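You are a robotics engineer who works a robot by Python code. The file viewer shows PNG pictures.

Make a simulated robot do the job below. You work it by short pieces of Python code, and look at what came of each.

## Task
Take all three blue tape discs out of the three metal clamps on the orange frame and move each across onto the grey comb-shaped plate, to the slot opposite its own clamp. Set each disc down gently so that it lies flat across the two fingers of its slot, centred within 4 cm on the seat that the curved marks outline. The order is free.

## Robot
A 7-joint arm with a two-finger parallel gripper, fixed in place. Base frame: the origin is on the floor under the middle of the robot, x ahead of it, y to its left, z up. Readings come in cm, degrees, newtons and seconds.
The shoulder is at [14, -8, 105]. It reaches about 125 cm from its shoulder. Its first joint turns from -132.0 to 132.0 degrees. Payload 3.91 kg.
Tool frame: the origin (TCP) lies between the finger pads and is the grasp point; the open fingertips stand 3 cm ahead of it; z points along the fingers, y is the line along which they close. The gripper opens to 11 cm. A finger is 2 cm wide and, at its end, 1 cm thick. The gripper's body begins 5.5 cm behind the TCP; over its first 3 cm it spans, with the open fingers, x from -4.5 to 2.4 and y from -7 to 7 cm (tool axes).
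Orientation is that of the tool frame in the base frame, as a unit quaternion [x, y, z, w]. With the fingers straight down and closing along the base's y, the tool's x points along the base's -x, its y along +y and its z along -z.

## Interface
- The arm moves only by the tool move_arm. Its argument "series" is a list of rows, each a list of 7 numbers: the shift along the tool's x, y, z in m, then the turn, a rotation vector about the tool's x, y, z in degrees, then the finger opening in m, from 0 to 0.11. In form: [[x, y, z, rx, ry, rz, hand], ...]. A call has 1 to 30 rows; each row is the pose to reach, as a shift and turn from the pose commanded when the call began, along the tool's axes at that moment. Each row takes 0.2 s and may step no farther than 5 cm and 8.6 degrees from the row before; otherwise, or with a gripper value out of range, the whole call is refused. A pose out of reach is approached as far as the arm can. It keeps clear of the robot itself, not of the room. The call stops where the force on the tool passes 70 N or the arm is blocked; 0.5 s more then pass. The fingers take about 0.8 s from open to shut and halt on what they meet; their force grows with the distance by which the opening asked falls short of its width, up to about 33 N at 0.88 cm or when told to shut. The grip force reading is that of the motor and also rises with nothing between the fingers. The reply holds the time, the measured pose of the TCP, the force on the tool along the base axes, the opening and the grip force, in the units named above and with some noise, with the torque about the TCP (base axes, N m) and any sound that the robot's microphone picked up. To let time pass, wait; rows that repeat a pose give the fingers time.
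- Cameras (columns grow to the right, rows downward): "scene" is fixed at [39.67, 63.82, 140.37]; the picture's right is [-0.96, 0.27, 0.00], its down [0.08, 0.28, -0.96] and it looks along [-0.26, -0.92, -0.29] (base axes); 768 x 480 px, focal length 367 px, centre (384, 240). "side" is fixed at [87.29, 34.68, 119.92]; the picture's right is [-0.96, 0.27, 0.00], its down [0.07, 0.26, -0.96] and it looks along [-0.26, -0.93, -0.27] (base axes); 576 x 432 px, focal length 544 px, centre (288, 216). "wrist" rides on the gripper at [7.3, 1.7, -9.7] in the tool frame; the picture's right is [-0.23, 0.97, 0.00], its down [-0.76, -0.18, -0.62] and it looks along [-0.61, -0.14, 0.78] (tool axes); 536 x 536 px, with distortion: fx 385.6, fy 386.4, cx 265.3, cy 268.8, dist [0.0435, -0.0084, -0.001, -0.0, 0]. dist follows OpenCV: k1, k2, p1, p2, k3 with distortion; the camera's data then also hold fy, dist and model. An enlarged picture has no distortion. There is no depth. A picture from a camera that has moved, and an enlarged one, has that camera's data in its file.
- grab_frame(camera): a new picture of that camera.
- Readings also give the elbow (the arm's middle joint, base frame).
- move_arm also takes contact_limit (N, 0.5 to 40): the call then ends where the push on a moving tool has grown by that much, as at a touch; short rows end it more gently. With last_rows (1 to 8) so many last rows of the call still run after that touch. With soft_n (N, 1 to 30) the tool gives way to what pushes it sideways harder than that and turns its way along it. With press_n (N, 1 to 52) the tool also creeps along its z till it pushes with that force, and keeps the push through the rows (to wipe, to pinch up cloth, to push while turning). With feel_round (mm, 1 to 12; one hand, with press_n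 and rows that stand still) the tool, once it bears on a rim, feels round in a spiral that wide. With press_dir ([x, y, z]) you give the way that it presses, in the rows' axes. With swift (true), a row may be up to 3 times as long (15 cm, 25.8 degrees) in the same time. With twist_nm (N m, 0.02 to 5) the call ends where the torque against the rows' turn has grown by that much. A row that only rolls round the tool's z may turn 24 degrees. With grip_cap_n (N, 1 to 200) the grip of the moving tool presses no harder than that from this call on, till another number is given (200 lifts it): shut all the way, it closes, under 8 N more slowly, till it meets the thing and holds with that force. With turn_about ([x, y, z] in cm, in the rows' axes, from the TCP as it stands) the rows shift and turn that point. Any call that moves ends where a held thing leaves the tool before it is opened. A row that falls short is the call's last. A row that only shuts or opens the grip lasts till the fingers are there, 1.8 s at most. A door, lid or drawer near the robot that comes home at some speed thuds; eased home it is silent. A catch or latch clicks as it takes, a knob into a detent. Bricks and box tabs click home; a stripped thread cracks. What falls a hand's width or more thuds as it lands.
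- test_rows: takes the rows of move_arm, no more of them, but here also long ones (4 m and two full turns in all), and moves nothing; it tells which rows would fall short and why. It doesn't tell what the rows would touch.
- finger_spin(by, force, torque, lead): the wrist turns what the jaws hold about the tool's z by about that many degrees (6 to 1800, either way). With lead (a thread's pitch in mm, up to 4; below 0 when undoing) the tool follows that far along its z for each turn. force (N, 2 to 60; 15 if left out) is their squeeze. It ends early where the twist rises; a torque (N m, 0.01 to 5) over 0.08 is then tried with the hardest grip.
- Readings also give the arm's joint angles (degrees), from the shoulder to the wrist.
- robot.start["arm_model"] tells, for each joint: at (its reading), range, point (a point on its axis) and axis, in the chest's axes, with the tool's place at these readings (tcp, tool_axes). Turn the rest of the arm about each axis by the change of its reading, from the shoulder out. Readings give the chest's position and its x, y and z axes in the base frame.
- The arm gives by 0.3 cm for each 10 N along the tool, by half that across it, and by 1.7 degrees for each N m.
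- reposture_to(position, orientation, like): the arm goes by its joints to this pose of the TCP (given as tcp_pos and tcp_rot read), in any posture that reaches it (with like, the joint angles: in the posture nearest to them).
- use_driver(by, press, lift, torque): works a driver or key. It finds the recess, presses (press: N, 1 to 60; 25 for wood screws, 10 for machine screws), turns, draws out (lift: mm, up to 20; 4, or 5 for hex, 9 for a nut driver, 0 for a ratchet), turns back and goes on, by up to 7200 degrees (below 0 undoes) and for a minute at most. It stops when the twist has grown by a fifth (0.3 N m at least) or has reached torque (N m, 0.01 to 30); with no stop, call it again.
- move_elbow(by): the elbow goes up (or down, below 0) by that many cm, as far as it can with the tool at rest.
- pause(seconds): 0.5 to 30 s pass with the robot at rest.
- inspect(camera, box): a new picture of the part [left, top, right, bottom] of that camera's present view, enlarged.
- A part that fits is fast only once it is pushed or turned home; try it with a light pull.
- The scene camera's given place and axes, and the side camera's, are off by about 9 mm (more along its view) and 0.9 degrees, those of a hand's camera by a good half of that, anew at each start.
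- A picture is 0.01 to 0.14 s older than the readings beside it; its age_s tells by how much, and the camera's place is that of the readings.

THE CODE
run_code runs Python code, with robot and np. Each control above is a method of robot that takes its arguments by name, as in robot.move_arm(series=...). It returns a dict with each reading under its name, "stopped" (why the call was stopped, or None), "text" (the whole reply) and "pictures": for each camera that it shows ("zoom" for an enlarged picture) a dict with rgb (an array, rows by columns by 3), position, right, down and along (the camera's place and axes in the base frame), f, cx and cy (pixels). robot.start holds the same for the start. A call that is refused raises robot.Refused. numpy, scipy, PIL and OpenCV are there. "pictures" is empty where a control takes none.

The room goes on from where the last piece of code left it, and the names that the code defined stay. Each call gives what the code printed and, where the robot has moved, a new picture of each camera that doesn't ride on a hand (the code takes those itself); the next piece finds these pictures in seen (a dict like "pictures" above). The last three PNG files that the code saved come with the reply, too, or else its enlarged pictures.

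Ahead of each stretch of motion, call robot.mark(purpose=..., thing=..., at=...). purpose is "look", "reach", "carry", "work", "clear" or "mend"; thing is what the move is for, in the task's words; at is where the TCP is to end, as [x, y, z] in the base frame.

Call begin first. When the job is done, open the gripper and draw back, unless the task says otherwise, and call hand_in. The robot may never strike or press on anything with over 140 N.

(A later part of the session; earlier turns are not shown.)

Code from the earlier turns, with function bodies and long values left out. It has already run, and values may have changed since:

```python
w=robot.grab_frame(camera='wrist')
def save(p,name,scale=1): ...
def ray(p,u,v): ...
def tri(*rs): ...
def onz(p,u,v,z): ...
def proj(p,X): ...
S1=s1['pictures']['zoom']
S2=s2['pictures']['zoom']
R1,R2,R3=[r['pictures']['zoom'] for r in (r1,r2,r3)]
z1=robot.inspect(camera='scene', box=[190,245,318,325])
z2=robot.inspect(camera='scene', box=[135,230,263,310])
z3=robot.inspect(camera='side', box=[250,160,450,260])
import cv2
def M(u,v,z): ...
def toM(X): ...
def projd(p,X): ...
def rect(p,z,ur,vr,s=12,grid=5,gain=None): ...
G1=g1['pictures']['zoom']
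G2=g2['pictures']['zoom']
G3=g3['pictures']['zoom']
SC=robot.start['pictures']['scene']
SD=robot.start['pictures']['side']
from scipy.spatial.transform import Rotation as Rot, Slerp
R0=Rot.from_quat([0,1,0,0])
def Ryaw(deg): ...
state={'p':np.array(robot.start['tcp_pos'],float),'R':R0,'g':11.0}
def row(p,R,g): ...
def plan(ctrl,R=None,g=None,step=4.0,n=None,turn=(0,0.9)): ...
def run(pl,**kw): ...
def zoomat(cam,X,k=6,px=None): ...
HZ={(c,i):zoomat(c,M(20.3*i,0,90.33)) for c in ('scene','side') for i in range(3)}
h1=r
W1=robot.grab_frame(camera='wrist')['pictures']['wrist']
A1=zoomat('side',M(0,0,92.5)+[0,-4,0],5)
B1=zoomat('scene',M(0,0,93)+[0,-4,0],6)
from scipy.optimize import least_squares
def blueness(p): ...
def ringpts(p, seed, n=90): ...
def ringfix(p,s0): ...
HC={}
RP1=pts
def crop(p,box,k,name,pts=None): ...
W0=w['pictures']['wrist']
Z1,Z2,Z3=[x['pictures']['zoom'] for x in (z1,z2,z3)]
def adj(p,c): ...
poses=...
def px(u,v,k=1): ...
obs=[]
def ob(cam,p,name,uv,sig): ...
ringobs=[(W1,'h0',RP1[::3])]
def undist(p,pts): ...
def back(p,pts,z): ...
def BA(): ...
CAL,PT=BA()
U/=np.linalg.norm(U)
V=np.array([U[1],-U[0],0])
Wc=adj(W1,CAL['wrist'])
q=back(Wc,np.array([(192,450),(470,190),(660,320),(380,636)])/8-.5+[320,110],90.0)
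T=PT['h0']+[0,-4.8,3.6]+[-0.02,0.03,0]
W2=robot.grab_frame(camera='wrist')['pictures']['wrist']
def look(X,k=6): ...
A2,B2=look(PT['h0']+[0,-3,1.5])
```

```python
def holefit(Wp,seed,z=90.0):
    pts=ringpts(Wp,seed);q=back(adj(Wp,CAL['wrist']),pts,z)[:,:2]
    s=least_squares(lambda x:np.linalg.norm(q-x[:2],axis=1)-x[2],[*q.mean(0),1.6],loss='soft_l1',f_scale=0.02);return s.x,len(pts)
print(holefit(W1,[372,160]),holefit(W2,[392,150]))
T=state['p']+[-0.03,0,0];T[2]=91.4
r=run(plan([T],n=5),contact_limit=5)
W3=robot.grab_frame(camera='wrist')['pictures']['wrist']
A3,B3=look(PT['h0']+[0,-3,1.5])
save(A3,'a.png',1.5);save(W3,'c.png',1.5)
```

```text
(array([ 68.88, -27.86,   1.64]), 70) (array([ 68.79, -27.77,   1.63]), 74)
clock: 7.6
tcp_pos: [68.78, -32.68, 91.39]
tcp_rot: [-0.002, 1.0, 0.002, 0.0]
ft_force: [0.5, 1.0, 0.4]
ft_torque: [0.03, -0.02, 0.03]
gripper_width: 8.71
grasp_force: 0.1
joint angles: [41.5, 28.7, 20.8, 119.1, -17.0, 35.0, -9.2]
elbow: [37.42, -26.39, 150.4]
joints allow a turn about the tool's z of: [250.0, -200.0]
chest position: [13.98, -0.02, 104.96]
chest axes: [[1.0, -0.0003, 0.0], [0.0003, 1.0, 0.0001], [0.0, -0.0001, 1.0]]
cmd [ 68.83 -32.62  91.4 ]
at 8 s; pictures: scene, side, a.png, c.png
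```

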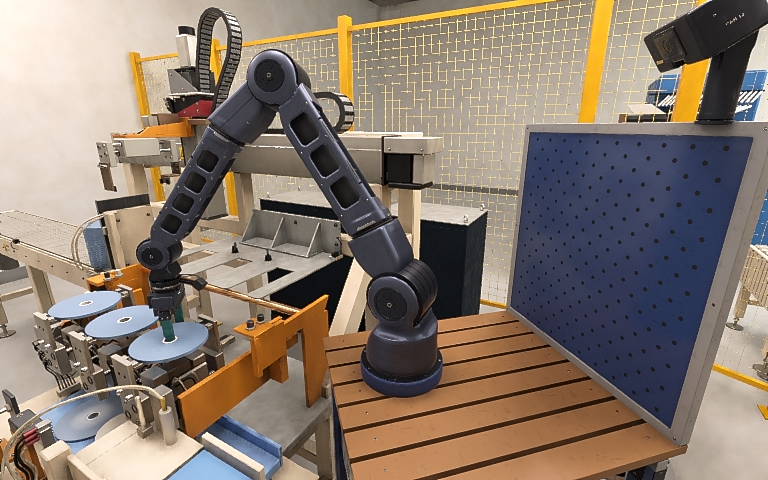

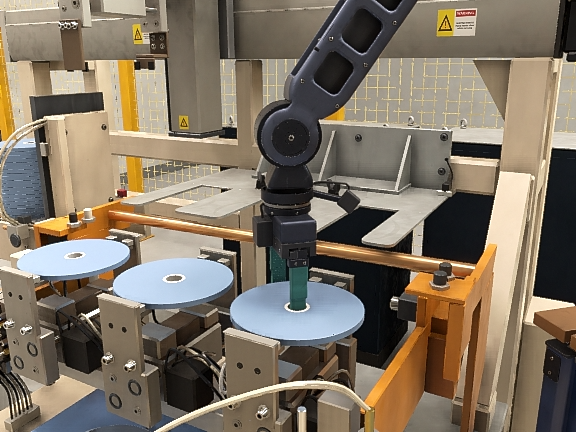

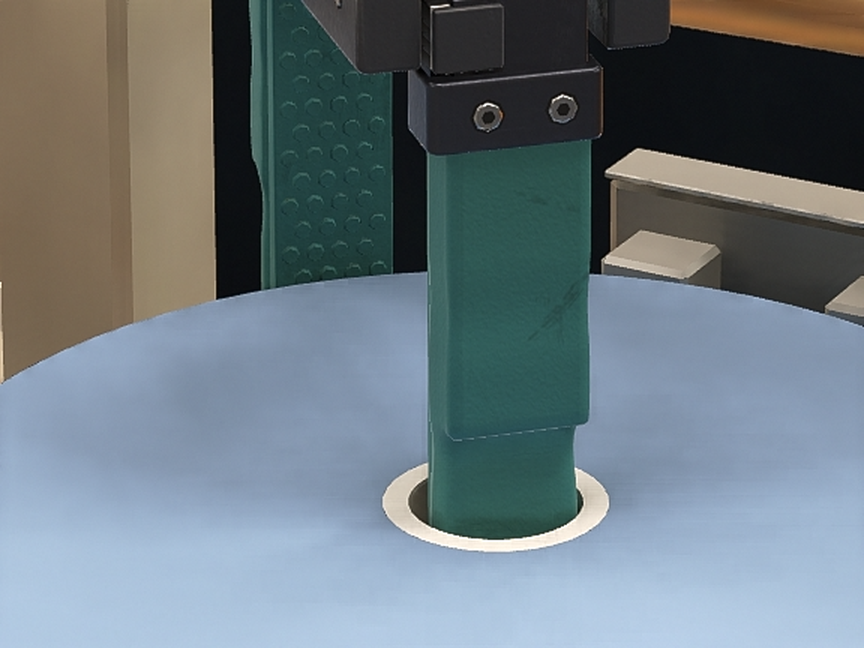

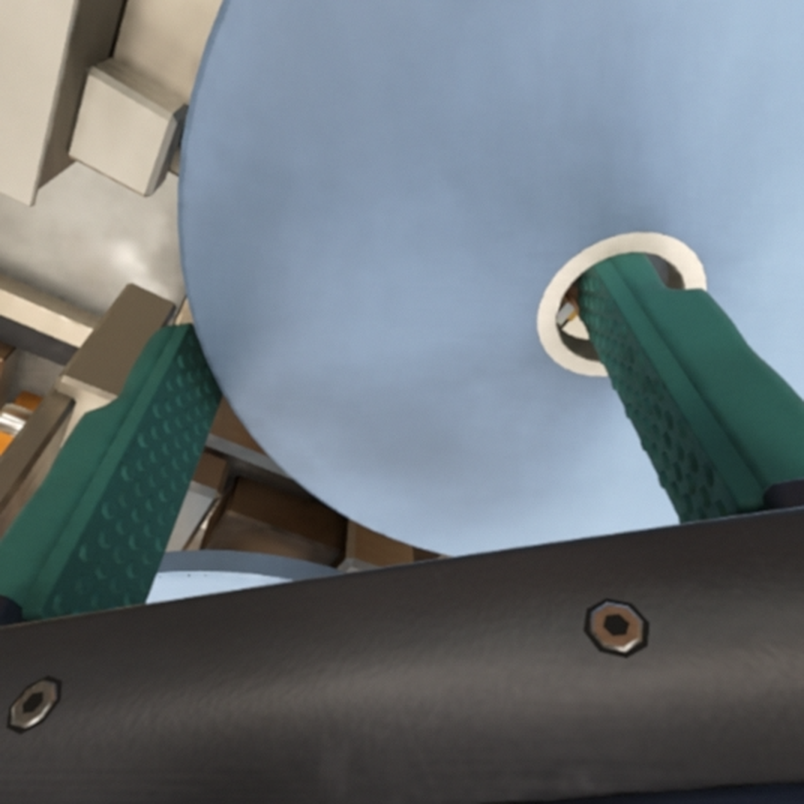

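```python
r=run([(state['p'],state['R'],6.5)])
W4=robot.grab_frame(camera='wrist')['pictures']['wrist']
A3,B3=look(PT['h0']+[0,-1,1.5],3.5)
save(A3,'a.png',1.5);save(W4,'c.png',1.5)
```

```text
clock: 8.4
tcp_pos: [68.79, -32.51, 91.43]
tcp_rot: [-0.002, 1.0, 0.002, 0.0]
ft_force: [0.3, 0.3, 0.0]
mean force: [0.25, -0.14, 0.08]
ft_torque: [0.05, 0.03, 0.01]
gripper_width: 7.9
grasp_force: 32.9
joint angles: [41.4, 28.7, 20.7, 119.2, -17.1, 35.0, -9.1]
elbow: [37.42, -26.39, 150.4]
joints allow a turn about the tool's z of: [250.0, -200.0]
chest position: [13.99, -0.02, 104.96]
chest axes: [[1.0, -0.0003, -0.0001], [0.0003, 1.0, 0.0001], [0.0001, -0.0001, 1.0]]
cmd [ 68.83 -32.62  91.4 ]
at 8 s; pictures: scene, side, a.png, c.png
```

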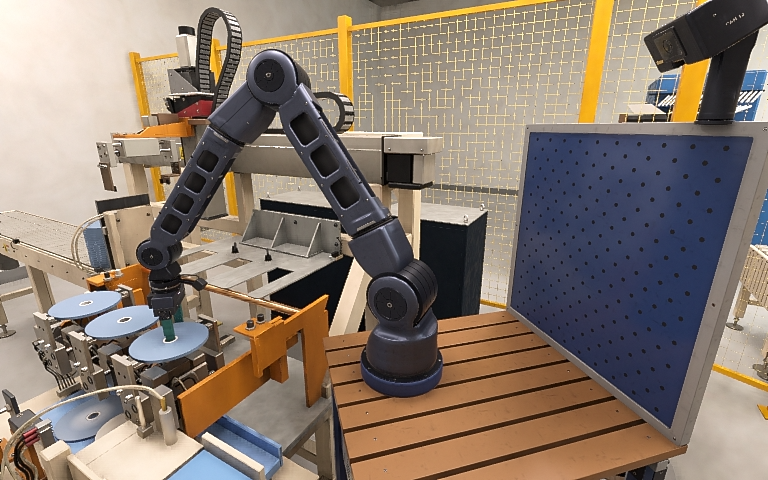

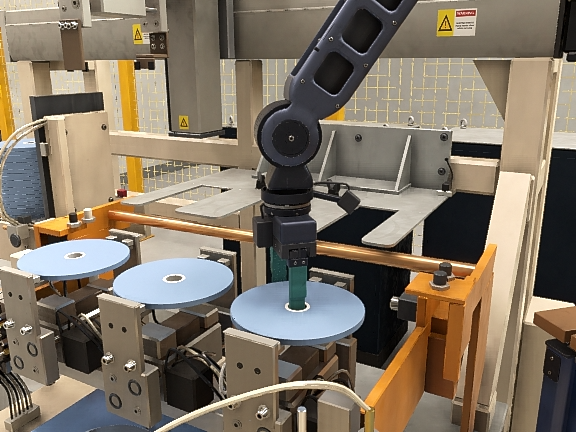

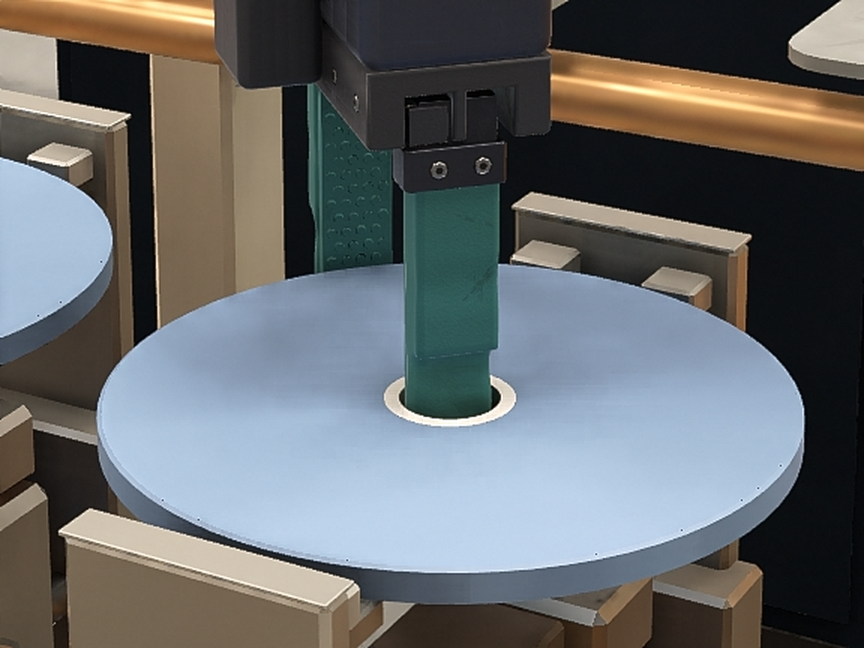

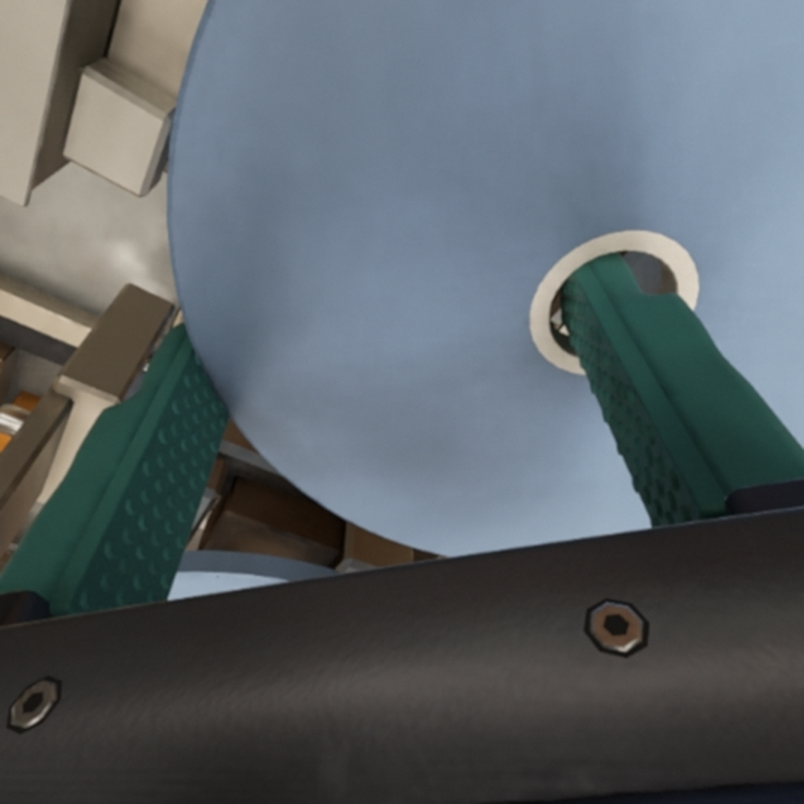

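```python
seats=[M(5.8,33.0,91.43),M(26.8,33.2,91.43),M(47.6,33.4,91.43)]
YAW=-43
def seatT(i,dz=0): return seats[i]-Ryaw(YAW).apply([0,4.7,2.3])+[0,0,dz]
robot.mark(purpose='carry',thing='first blue tape disc',at=[float(x) for x in seatT(0)])
r=run(plan([state['p']+[0,0,3.2]],n=4),contact_limit=15)
W5=robot.grab_frame(camera='wrist')['pictures']['wrist']
A3,B3=look(PT['h0']+[0,-1,3.5],3.5)
save(A3,'a.png',1.5);save(W5,'c.png',1.5)
```

```text
clock: 10.3
tcp_pos: [68.82, -32.7, 94.51]
tcp_rot: [-0.002, 1.0, 0.001, 0.0]
ft_force: [0.8, -0.4, -2.5]
ft_torque: [-0.13, 0.03, 0.01]
gripper_width: 7.89
grasp_force: 33.4
joint angles: [42.3, 26.0, 21.8, 118.5, -15.4, 38.1, -10.6]
elbow: [35.15, -25.19, 152.05]
joints allow a turn about the tool's z of: [250.0, -200.0]
chest position: [13.99, -0.02, 104.96]
chest axes: [[1.0, -0.0003, -0.0001], [0.0003, 1.0, 0.0001], [0.0001, -0.0001, 1.0]]
cmd [ 68.83 -32.62  94.6 ]
at 10 s; pictures: scene, side, a.png, c.png
```

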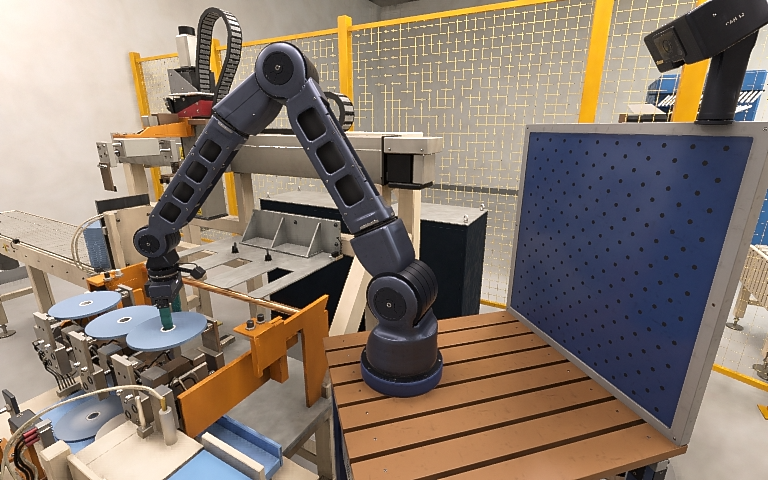

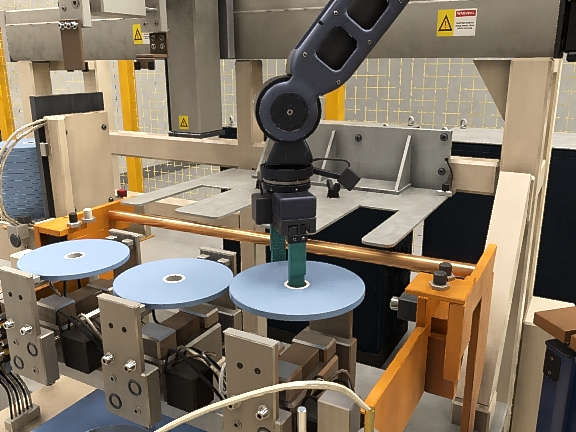

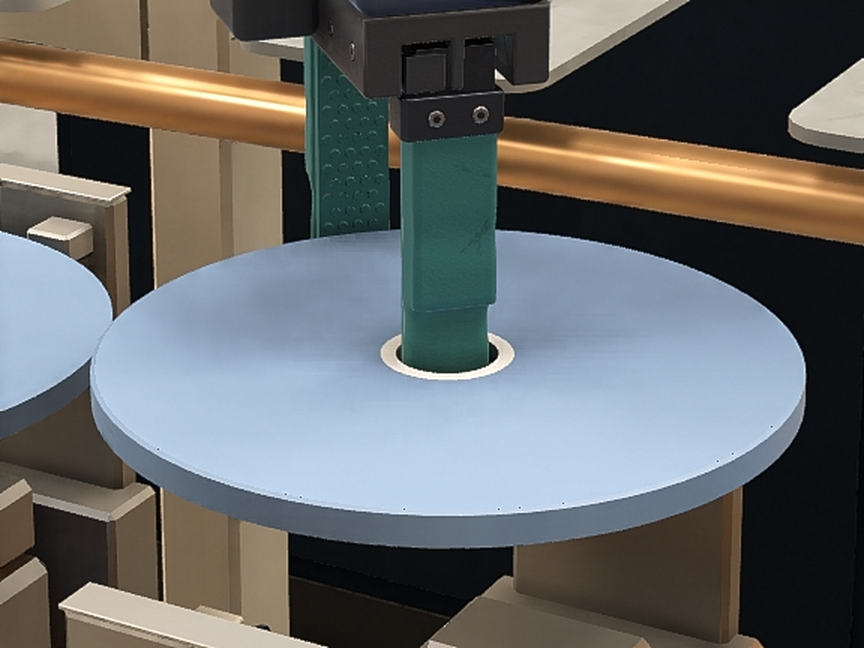

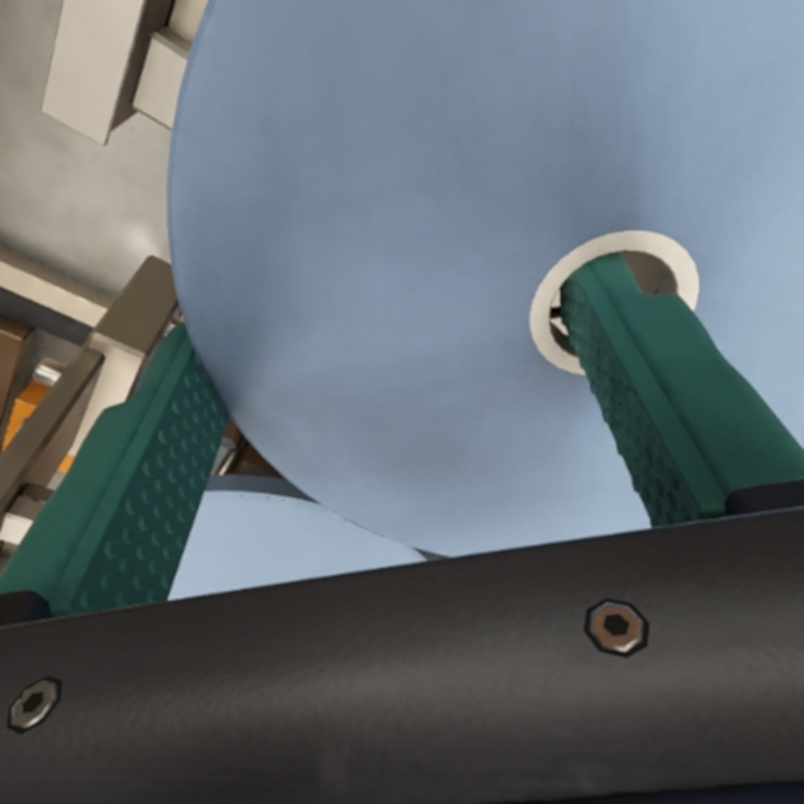

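```python
def carry(i):
    a=state['p'].copy();b=seatT(i,1.2);d=b-a;d[2]=0
    return plan([[*(a+0.03*d)[:2],98.3],[*(a+0.5*d)[:2],99.0],[*b[:2],98.3],b],R=Ryaw(YAW),step=3.5,turn=(0.08,0.88))
r=run(carry(0))
W6=robot.grab_frame(camera='wrist')['pictures']['wrist']
A3,B3=look(seats[0]+[0,-2,1.5],4)
save(A3,'a.png',2);save(B3,'b.png',1.5);save(W6,'c.png',1.5)
```

```text
clock: 14.1
tcp_pos: [46.6, -58.7, 94.96]
tcp_rot: [0.365, 0.931, -0.001, 0.0]
ft_force: [0.0, -0.5, -2.6]
ft_torque: [-0.08, 0.07, 0.0]
gripper_width: 7.89
grasp_force: 33.4
joint angles: [63.8, 24.6, 7.8, 118.2, -5.7, 37.5, -9.3]
elbow: [26.14, -31.55, 152.17]
joints allow a turn about the tool's z of: [240.0, -210.0]
chest position: [13.99, -0.03, 104.96]
chest axes: [[1.0, -0.0003, -0.0001], [0.0003, 1.0, 0.0001], [0.0001, -0.0001, 1.0]]
cmd [ 46.54 -58.8   94.93]
at 14 s; pictures: scene, side, a.png, b.png, c.png
```

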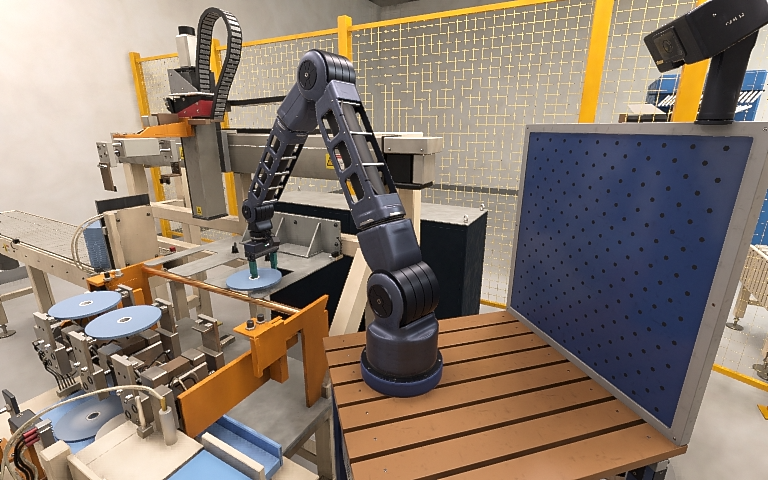

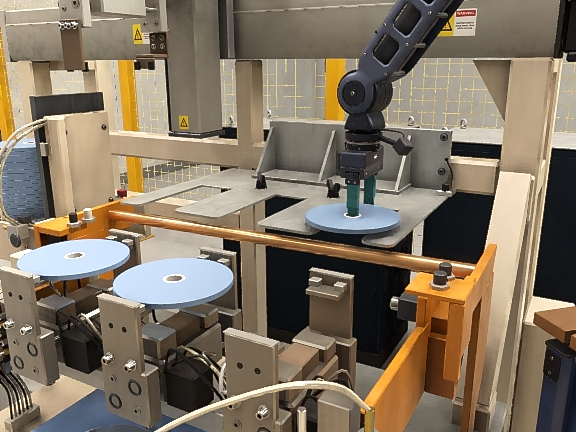

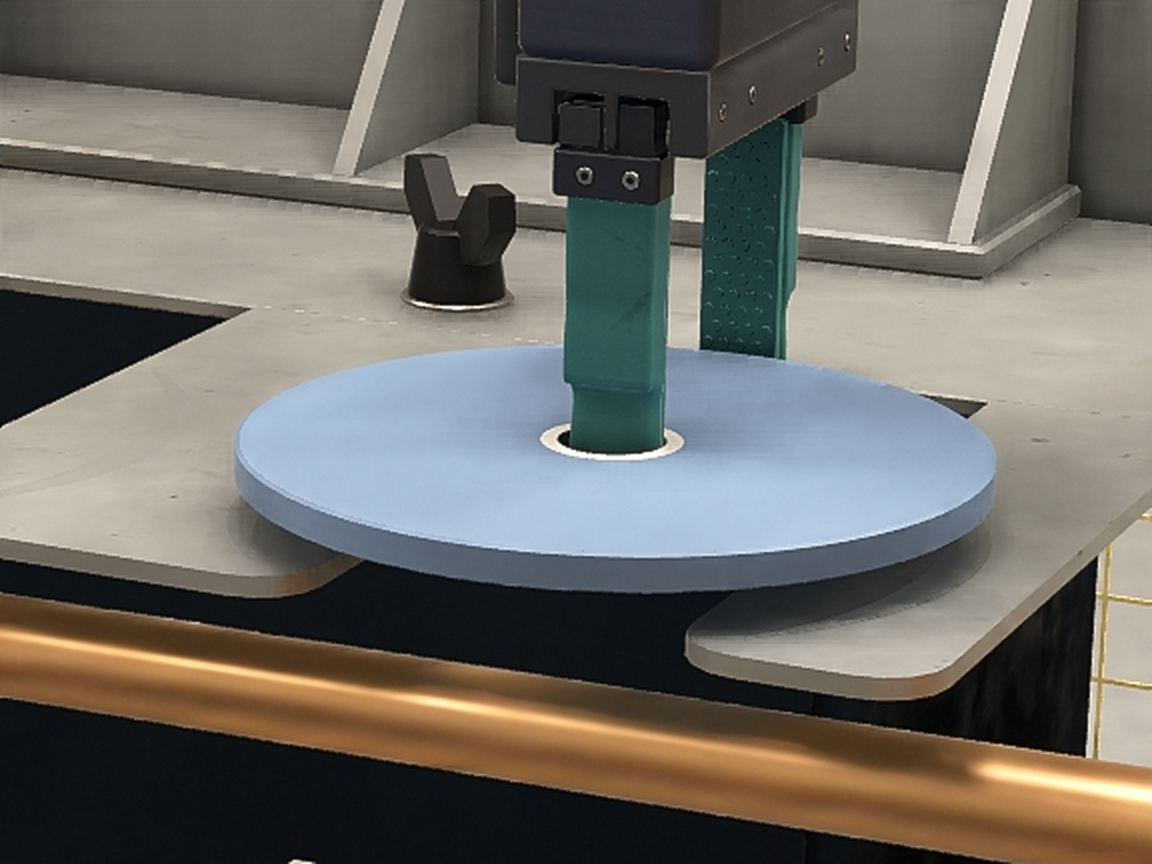

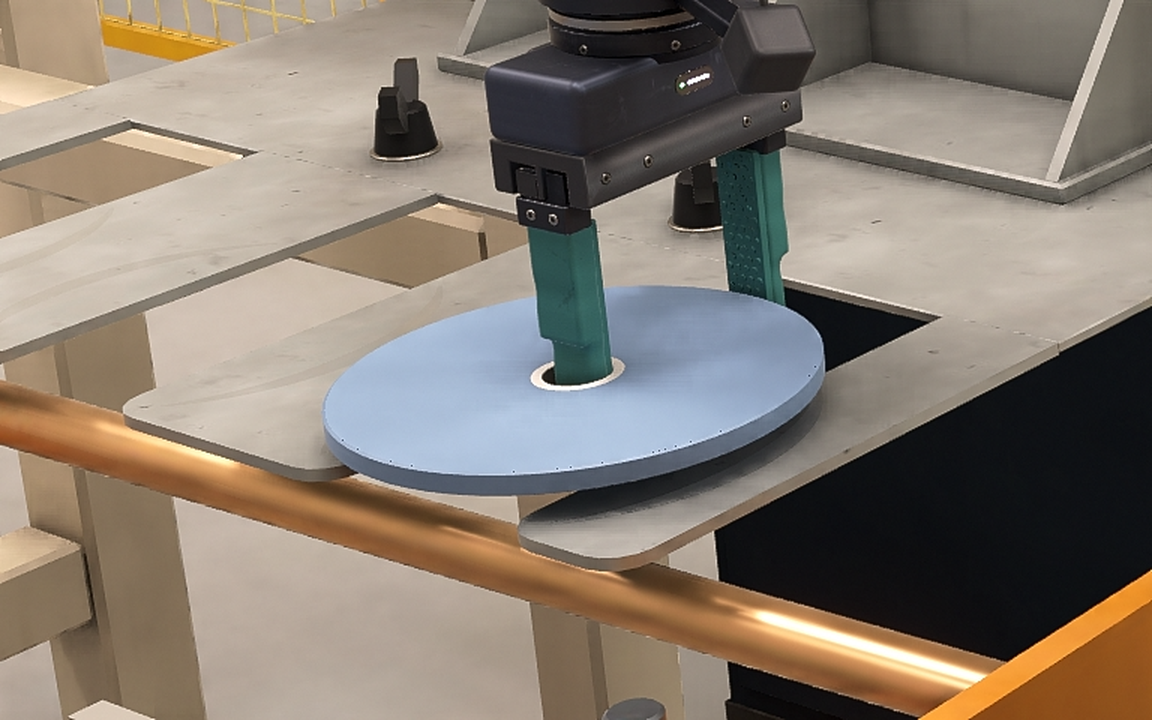

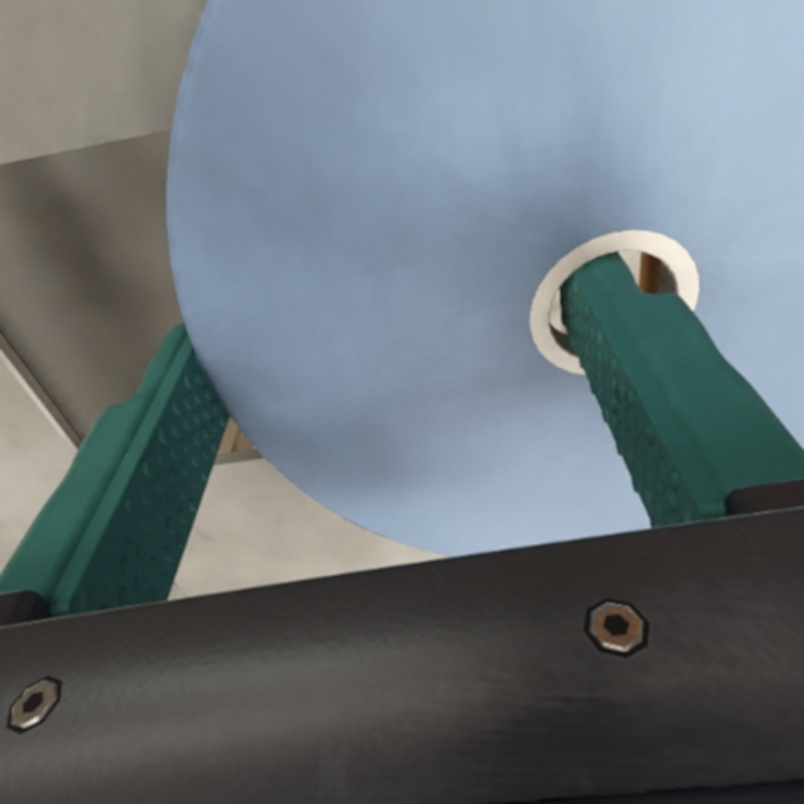

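```python
X,e=tri(ray(adj(A3,CAL['side']),*px(612,441,2)),ray(adj(B3,CAL['scene']),*px(578,373,1.5)));print(toM(X),e)
def lower(zs,**kw):
    p=state['p'].copy();return run([(np.array([p[0],p[1],z]),state['R'],state['g']) for z in zs],**kw)
r=lower([94.55,94.2,94.0,93.85,93.75,93.65,93.55],contact_limit=3)
```

```text
[ 5.89 33.13 93.39] [0.01, 0.01]
clock: 16.0
tcp_pos: [46.59, -58.65, 93.9]
tcp_rot: [0.365, 0.931, 0.0, -0.001]
ft_force: [0.0, 0.3, -2.1]
ft_torque: [-0.07, 0.07, 0.0]
gripper_width: 7.89
grasp_force: 32.3
joint angles: [63.9, 25.5, 7.9, 118.4, -5.9, 36.5, -9.2]
elbow: [26.27, -32.26, 152.05]
joints allow a turn about the tool's z of: [240.0, -210.0]
chest position: [13.99, -0.02, 104.96]
chest axes: [[1.0, -0.0003, -0.0001], [0.0003, 1.0, 0.0001], [0.0001, -0.0001, 1.0]]
stopped in row 7: the force on the tool changed by as much as was asked; the commanded pose now lies on the row's line, as far along as the tool got
cmd [ 46.59 -58.65  93.9 ]
at 16 s; pictures: scene, side
```

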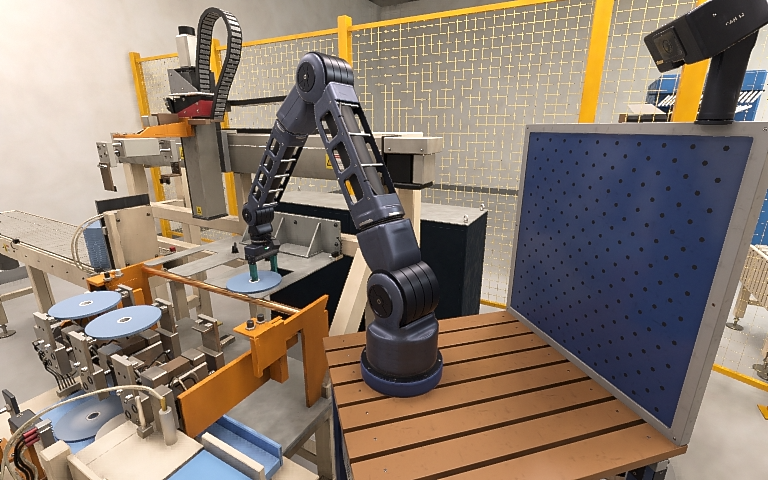

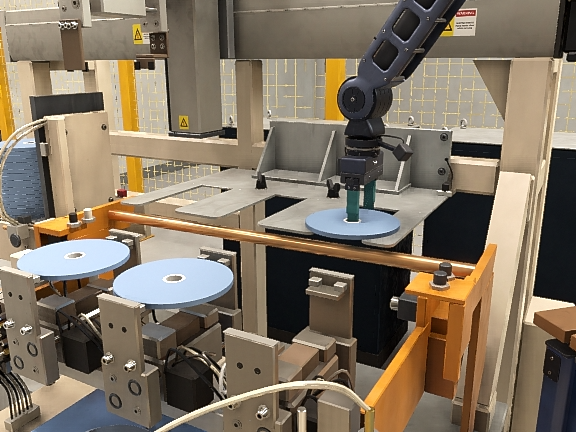

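```python
state['p']=np.array([*seatT(0)[:2],93.9])
A3,B3=look(seats[0]+[0,-1,1.0],5)
save(A3,'a.png',2);save(B3,'b.png',1.5)
```

```text
at 16 s; pictures: a.png, b.png
```

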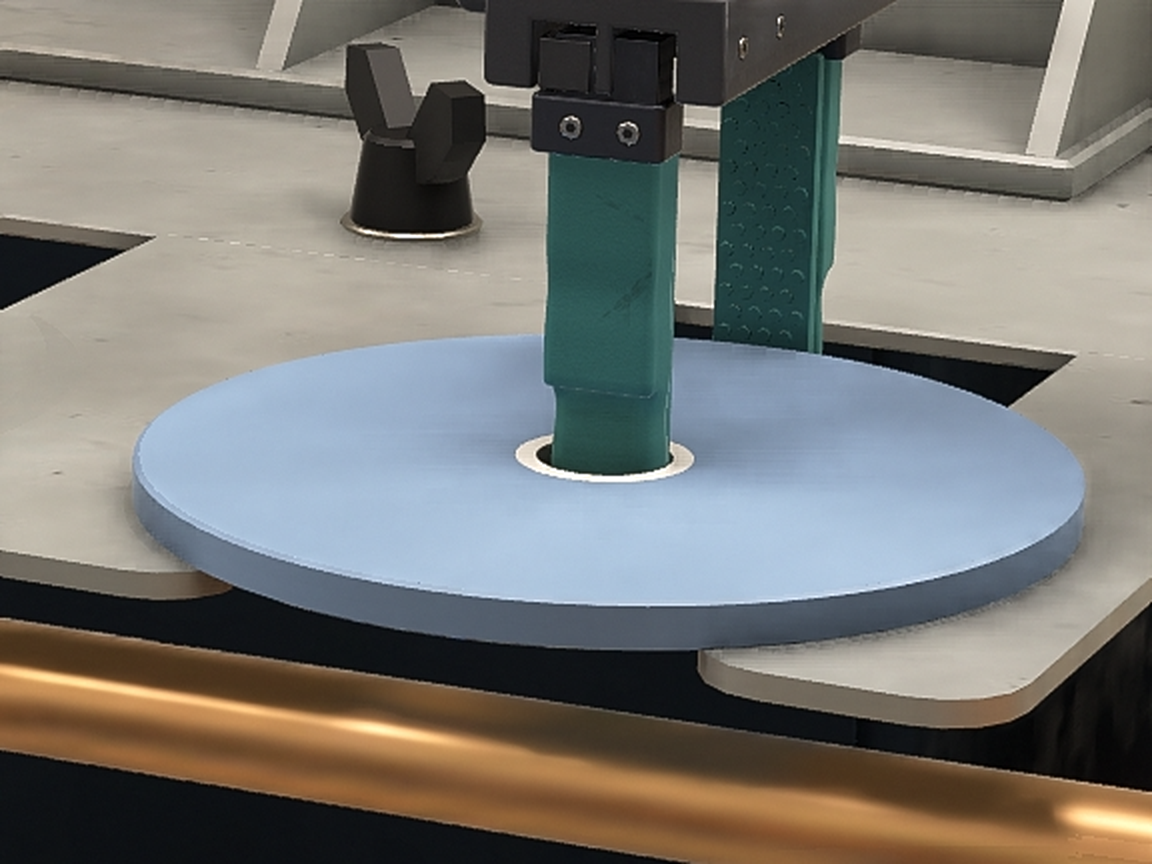

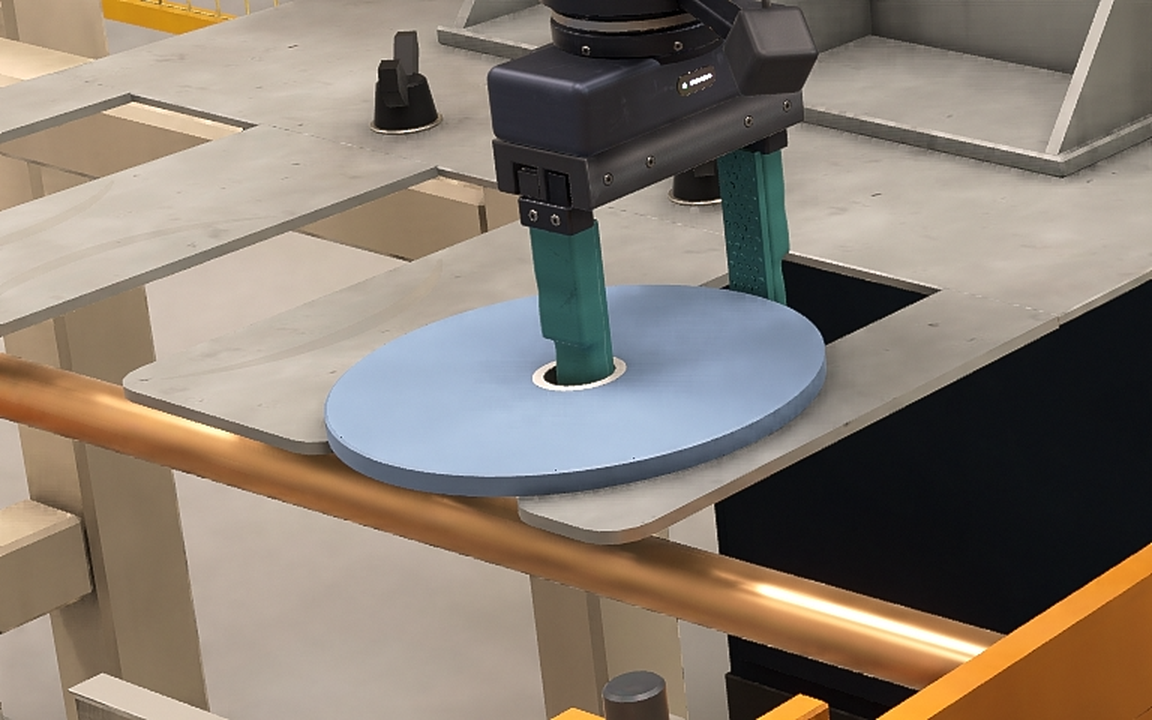

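```python
def release(name):
    p=state['p'].copy()
    robot.mark(purpose='clear',thing=name,at=[float(x) for x in p+[0,0,3]])
    r=run([(p,state['R'],8.6)])
    if r['gripper_width']<8.25: print('not open');return r
    return run(plan([p+[0,0,3]],n=5))
r=release('first blue tape disc')
W7=robot.grab_frame(camera='wrist')['pictures']['wrist']
A3,B3=look(seats[0]+[0,-1,1.0],5)
save(A3,'a.png',1.5);save(W7,'c.png',2)
```

```text
clock: 16.8
tcp_pos: [46.6, -58.66, 93.88]
tcp_rot: [0.365, 0.931, 0.0, -0.001]
ft_force: [0.0, 0.2, 0.6]
mean force: [-0.23, -0.46, -0.5]
ft_torque: [0.02, -0.03, 0.0]
gripper_width: 8.58
grasp_force: 0.1
joint angles: [63.9, 25.5, 7.9, 118.4, -5.9, 36.5, -9.2]
elbow: [26.27, -32.26, 152.05]
joints allow a turn about the tool's z of: [240.0, -210.0]
chest position: [13.98, -0.02, 104.96]
chest axes: [[1.0, -0.0003, 0.0], [0.0003, 1.0, 0.0001], [0.0, -0.0001, 1.0]]
cmd [ 46.54 -58.8   93.9 ]
clock: 18.2
tcp_pos: [46.59, -58.77, 96.79]
tcp_rot: [0.365, 0.931, 0.0, 0.0]
ft_force: [-0.2, -0.7, -0.5]
ft_torque: [-0.02, 0.02, -0.02]
gripper_width: 8.58
grasp_force: 0.1
joint angles: [64.1, 23.1, 8.1, 117.6, -5.1, 39.6, -9.9]
elbow: [25.58, -30.28, 153.03]
joints allow a turn about the tool's z of: [240.0, -210.0]
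chest position: [13.98, -0.02, 104.96]
chest axes: [[1.0, -0.0003, 0.0], [0.0003, 1.0, 0.0001], [0.0, -0.0001, 1.0]]
cmd [ 46.54 -58.8   96.9 ]
at 18 s; pictures: scene, side, a.png, c.png
```

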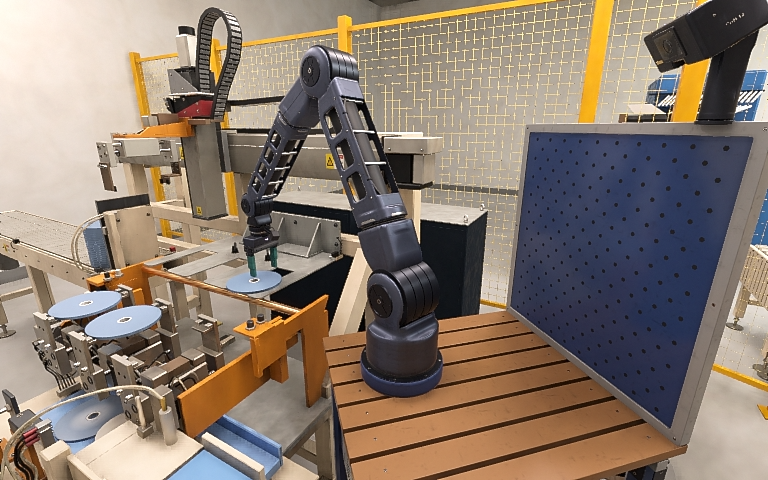

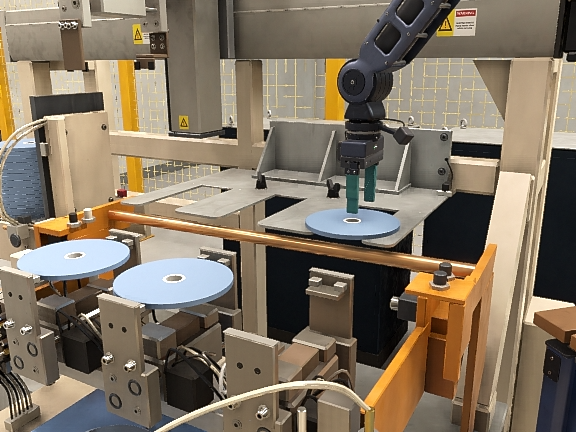

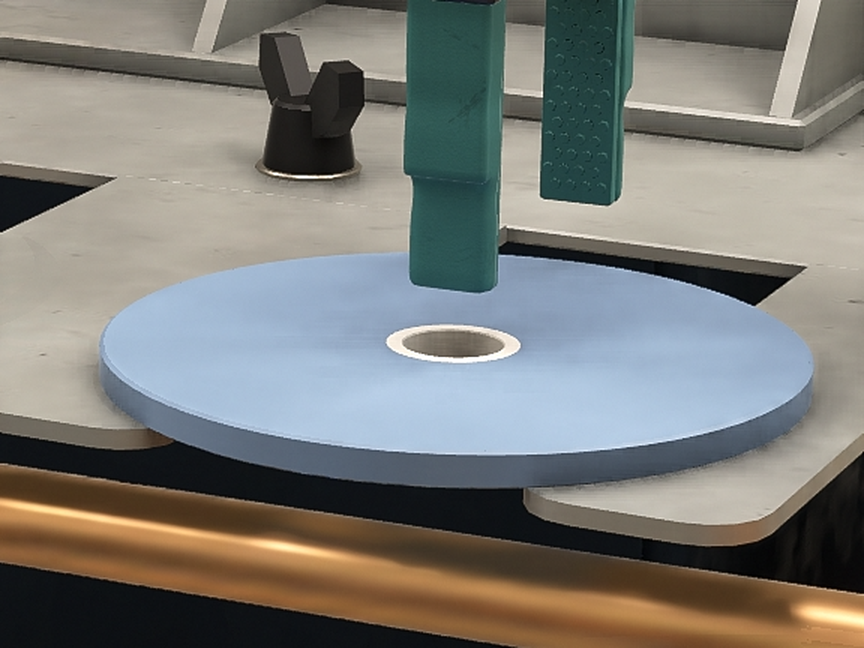

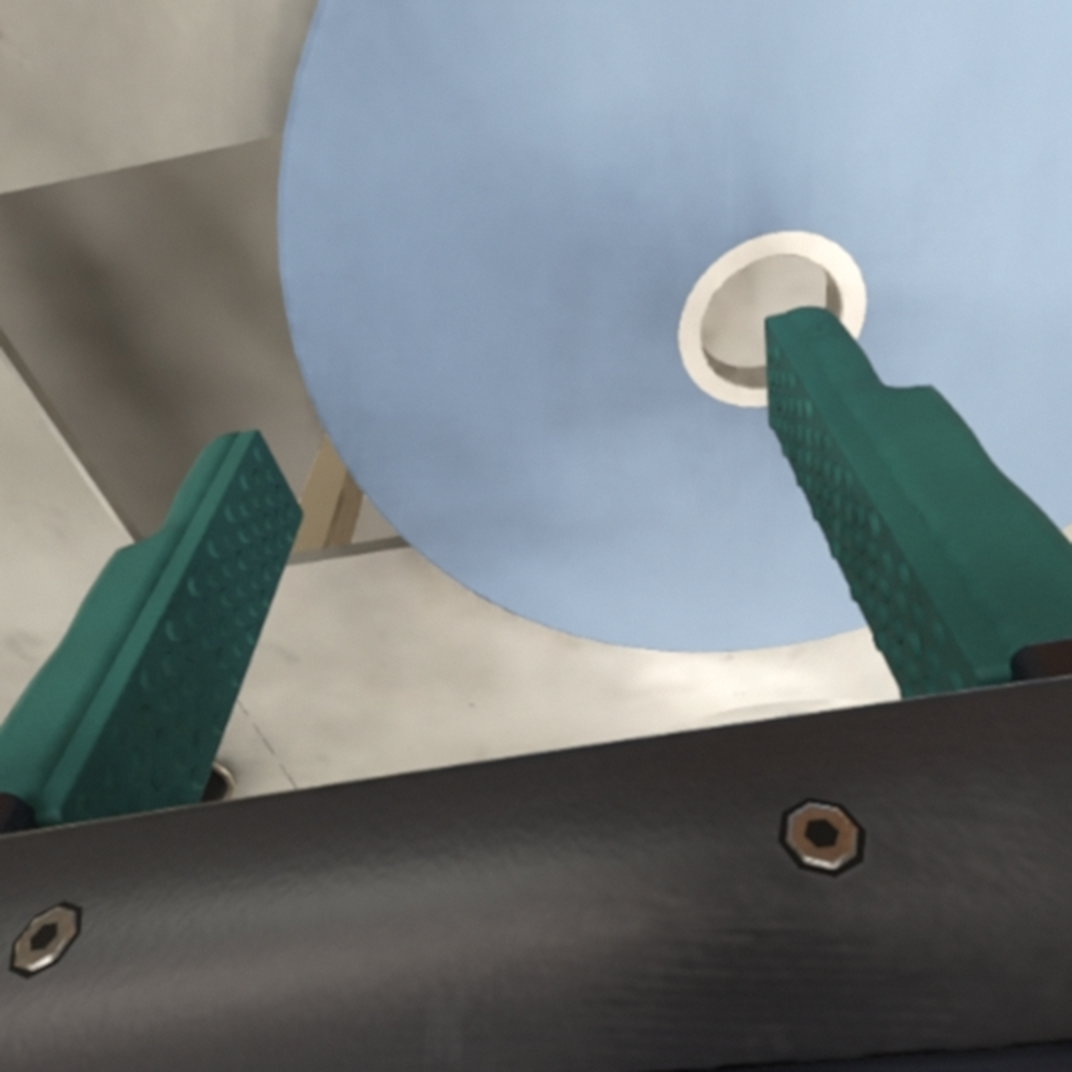

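```python
def reach(h,name):
    a=state['p'].copy();b=h+[-0.03,-4.75,3.8];d=b-a;d[2]=0
    robot.mark(purpose='reach',thing=name,at=[float(b[0]),float(b[1]),91.4])
    return run(plan([[*(a+0.03*d)[:2],99.0],[*(a+0.5*d)[:2],99.3],[*b[:2],98.0],b],R=Ryaw(0),step=4,turn=(0.05,0.85)))
h3=reach(PT['h1'],'middle blue tape disc')
W8=robot.grab_frame(camera='wrist')['pictures']['wrist']
A3,B3=look(PT['h1']+[0,-3,1.5])
save(A3,'a.png',2);save(B3,'b.png',1.5);save(W8,'c.png',1.5)
def rel(Wp,seed,z=90.0):
    x,n=holefit(Wp,seed,z);B=np.array([Wp['right'],Wp['down'],Wp['along']]).T
    B0=np.array([W0['right'],W0['down'],W0['along']]).T
    tcp=Wp['position']+B@B0.T@R0.apply(-np.array([7.35,1.72,-9.68]))
    return x,n,tcp,x[:2]-tcp[:2]
print(rel(W1,[372,160]));print(rel(W2,[392,150]));print(rel(W8,[392,150]))
```

```text
clock: 21.7
tcp_pos: [83.45, -47.13, 93.85]
tcp_rot: [0.002, 1.0, 0.001, -0.001]
ft_force: [0.6, -1.0, -0.8]
ft_torque: [0.0, 0.01, 0.01]
gripper_width: 8.58
grasp_force: 0.1
joint angles: [41.8, 42.1, 18.5, 89.2, -15.8, 51.3, -17.7]
elbow: [44.41, -32.94, 142.48]
joints allow a turn about the tool's z of: [240.0, -180.0]
chest position: [13.99, -0.02, 104.96]
chest axes: [[1.0, -0.0003, -0.0001], [0.0003, 1.0, 0.0001], [0.0001, -0.0001, 1.0]]
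cmd [ 83.49 -47.12  93.81]
(array([ 68.88, -27.86,   1.64]), 70, array([ 67.84, -32.58,  96.77]), array([1.04, 4.72]))
(array([ 68.79, -27.77,   1.63]), 74, array([ 68.82, -32.6 ,  93.75]), array([-0.03,  4.84]))
(array([ 83.53, -42.27,   1.64]), 68, array([ 83.46, -47.14,  93.94]), array([0.07, 4.88]))
at 22 s; pictures: scene, side, a.png, b.png, c.png
```

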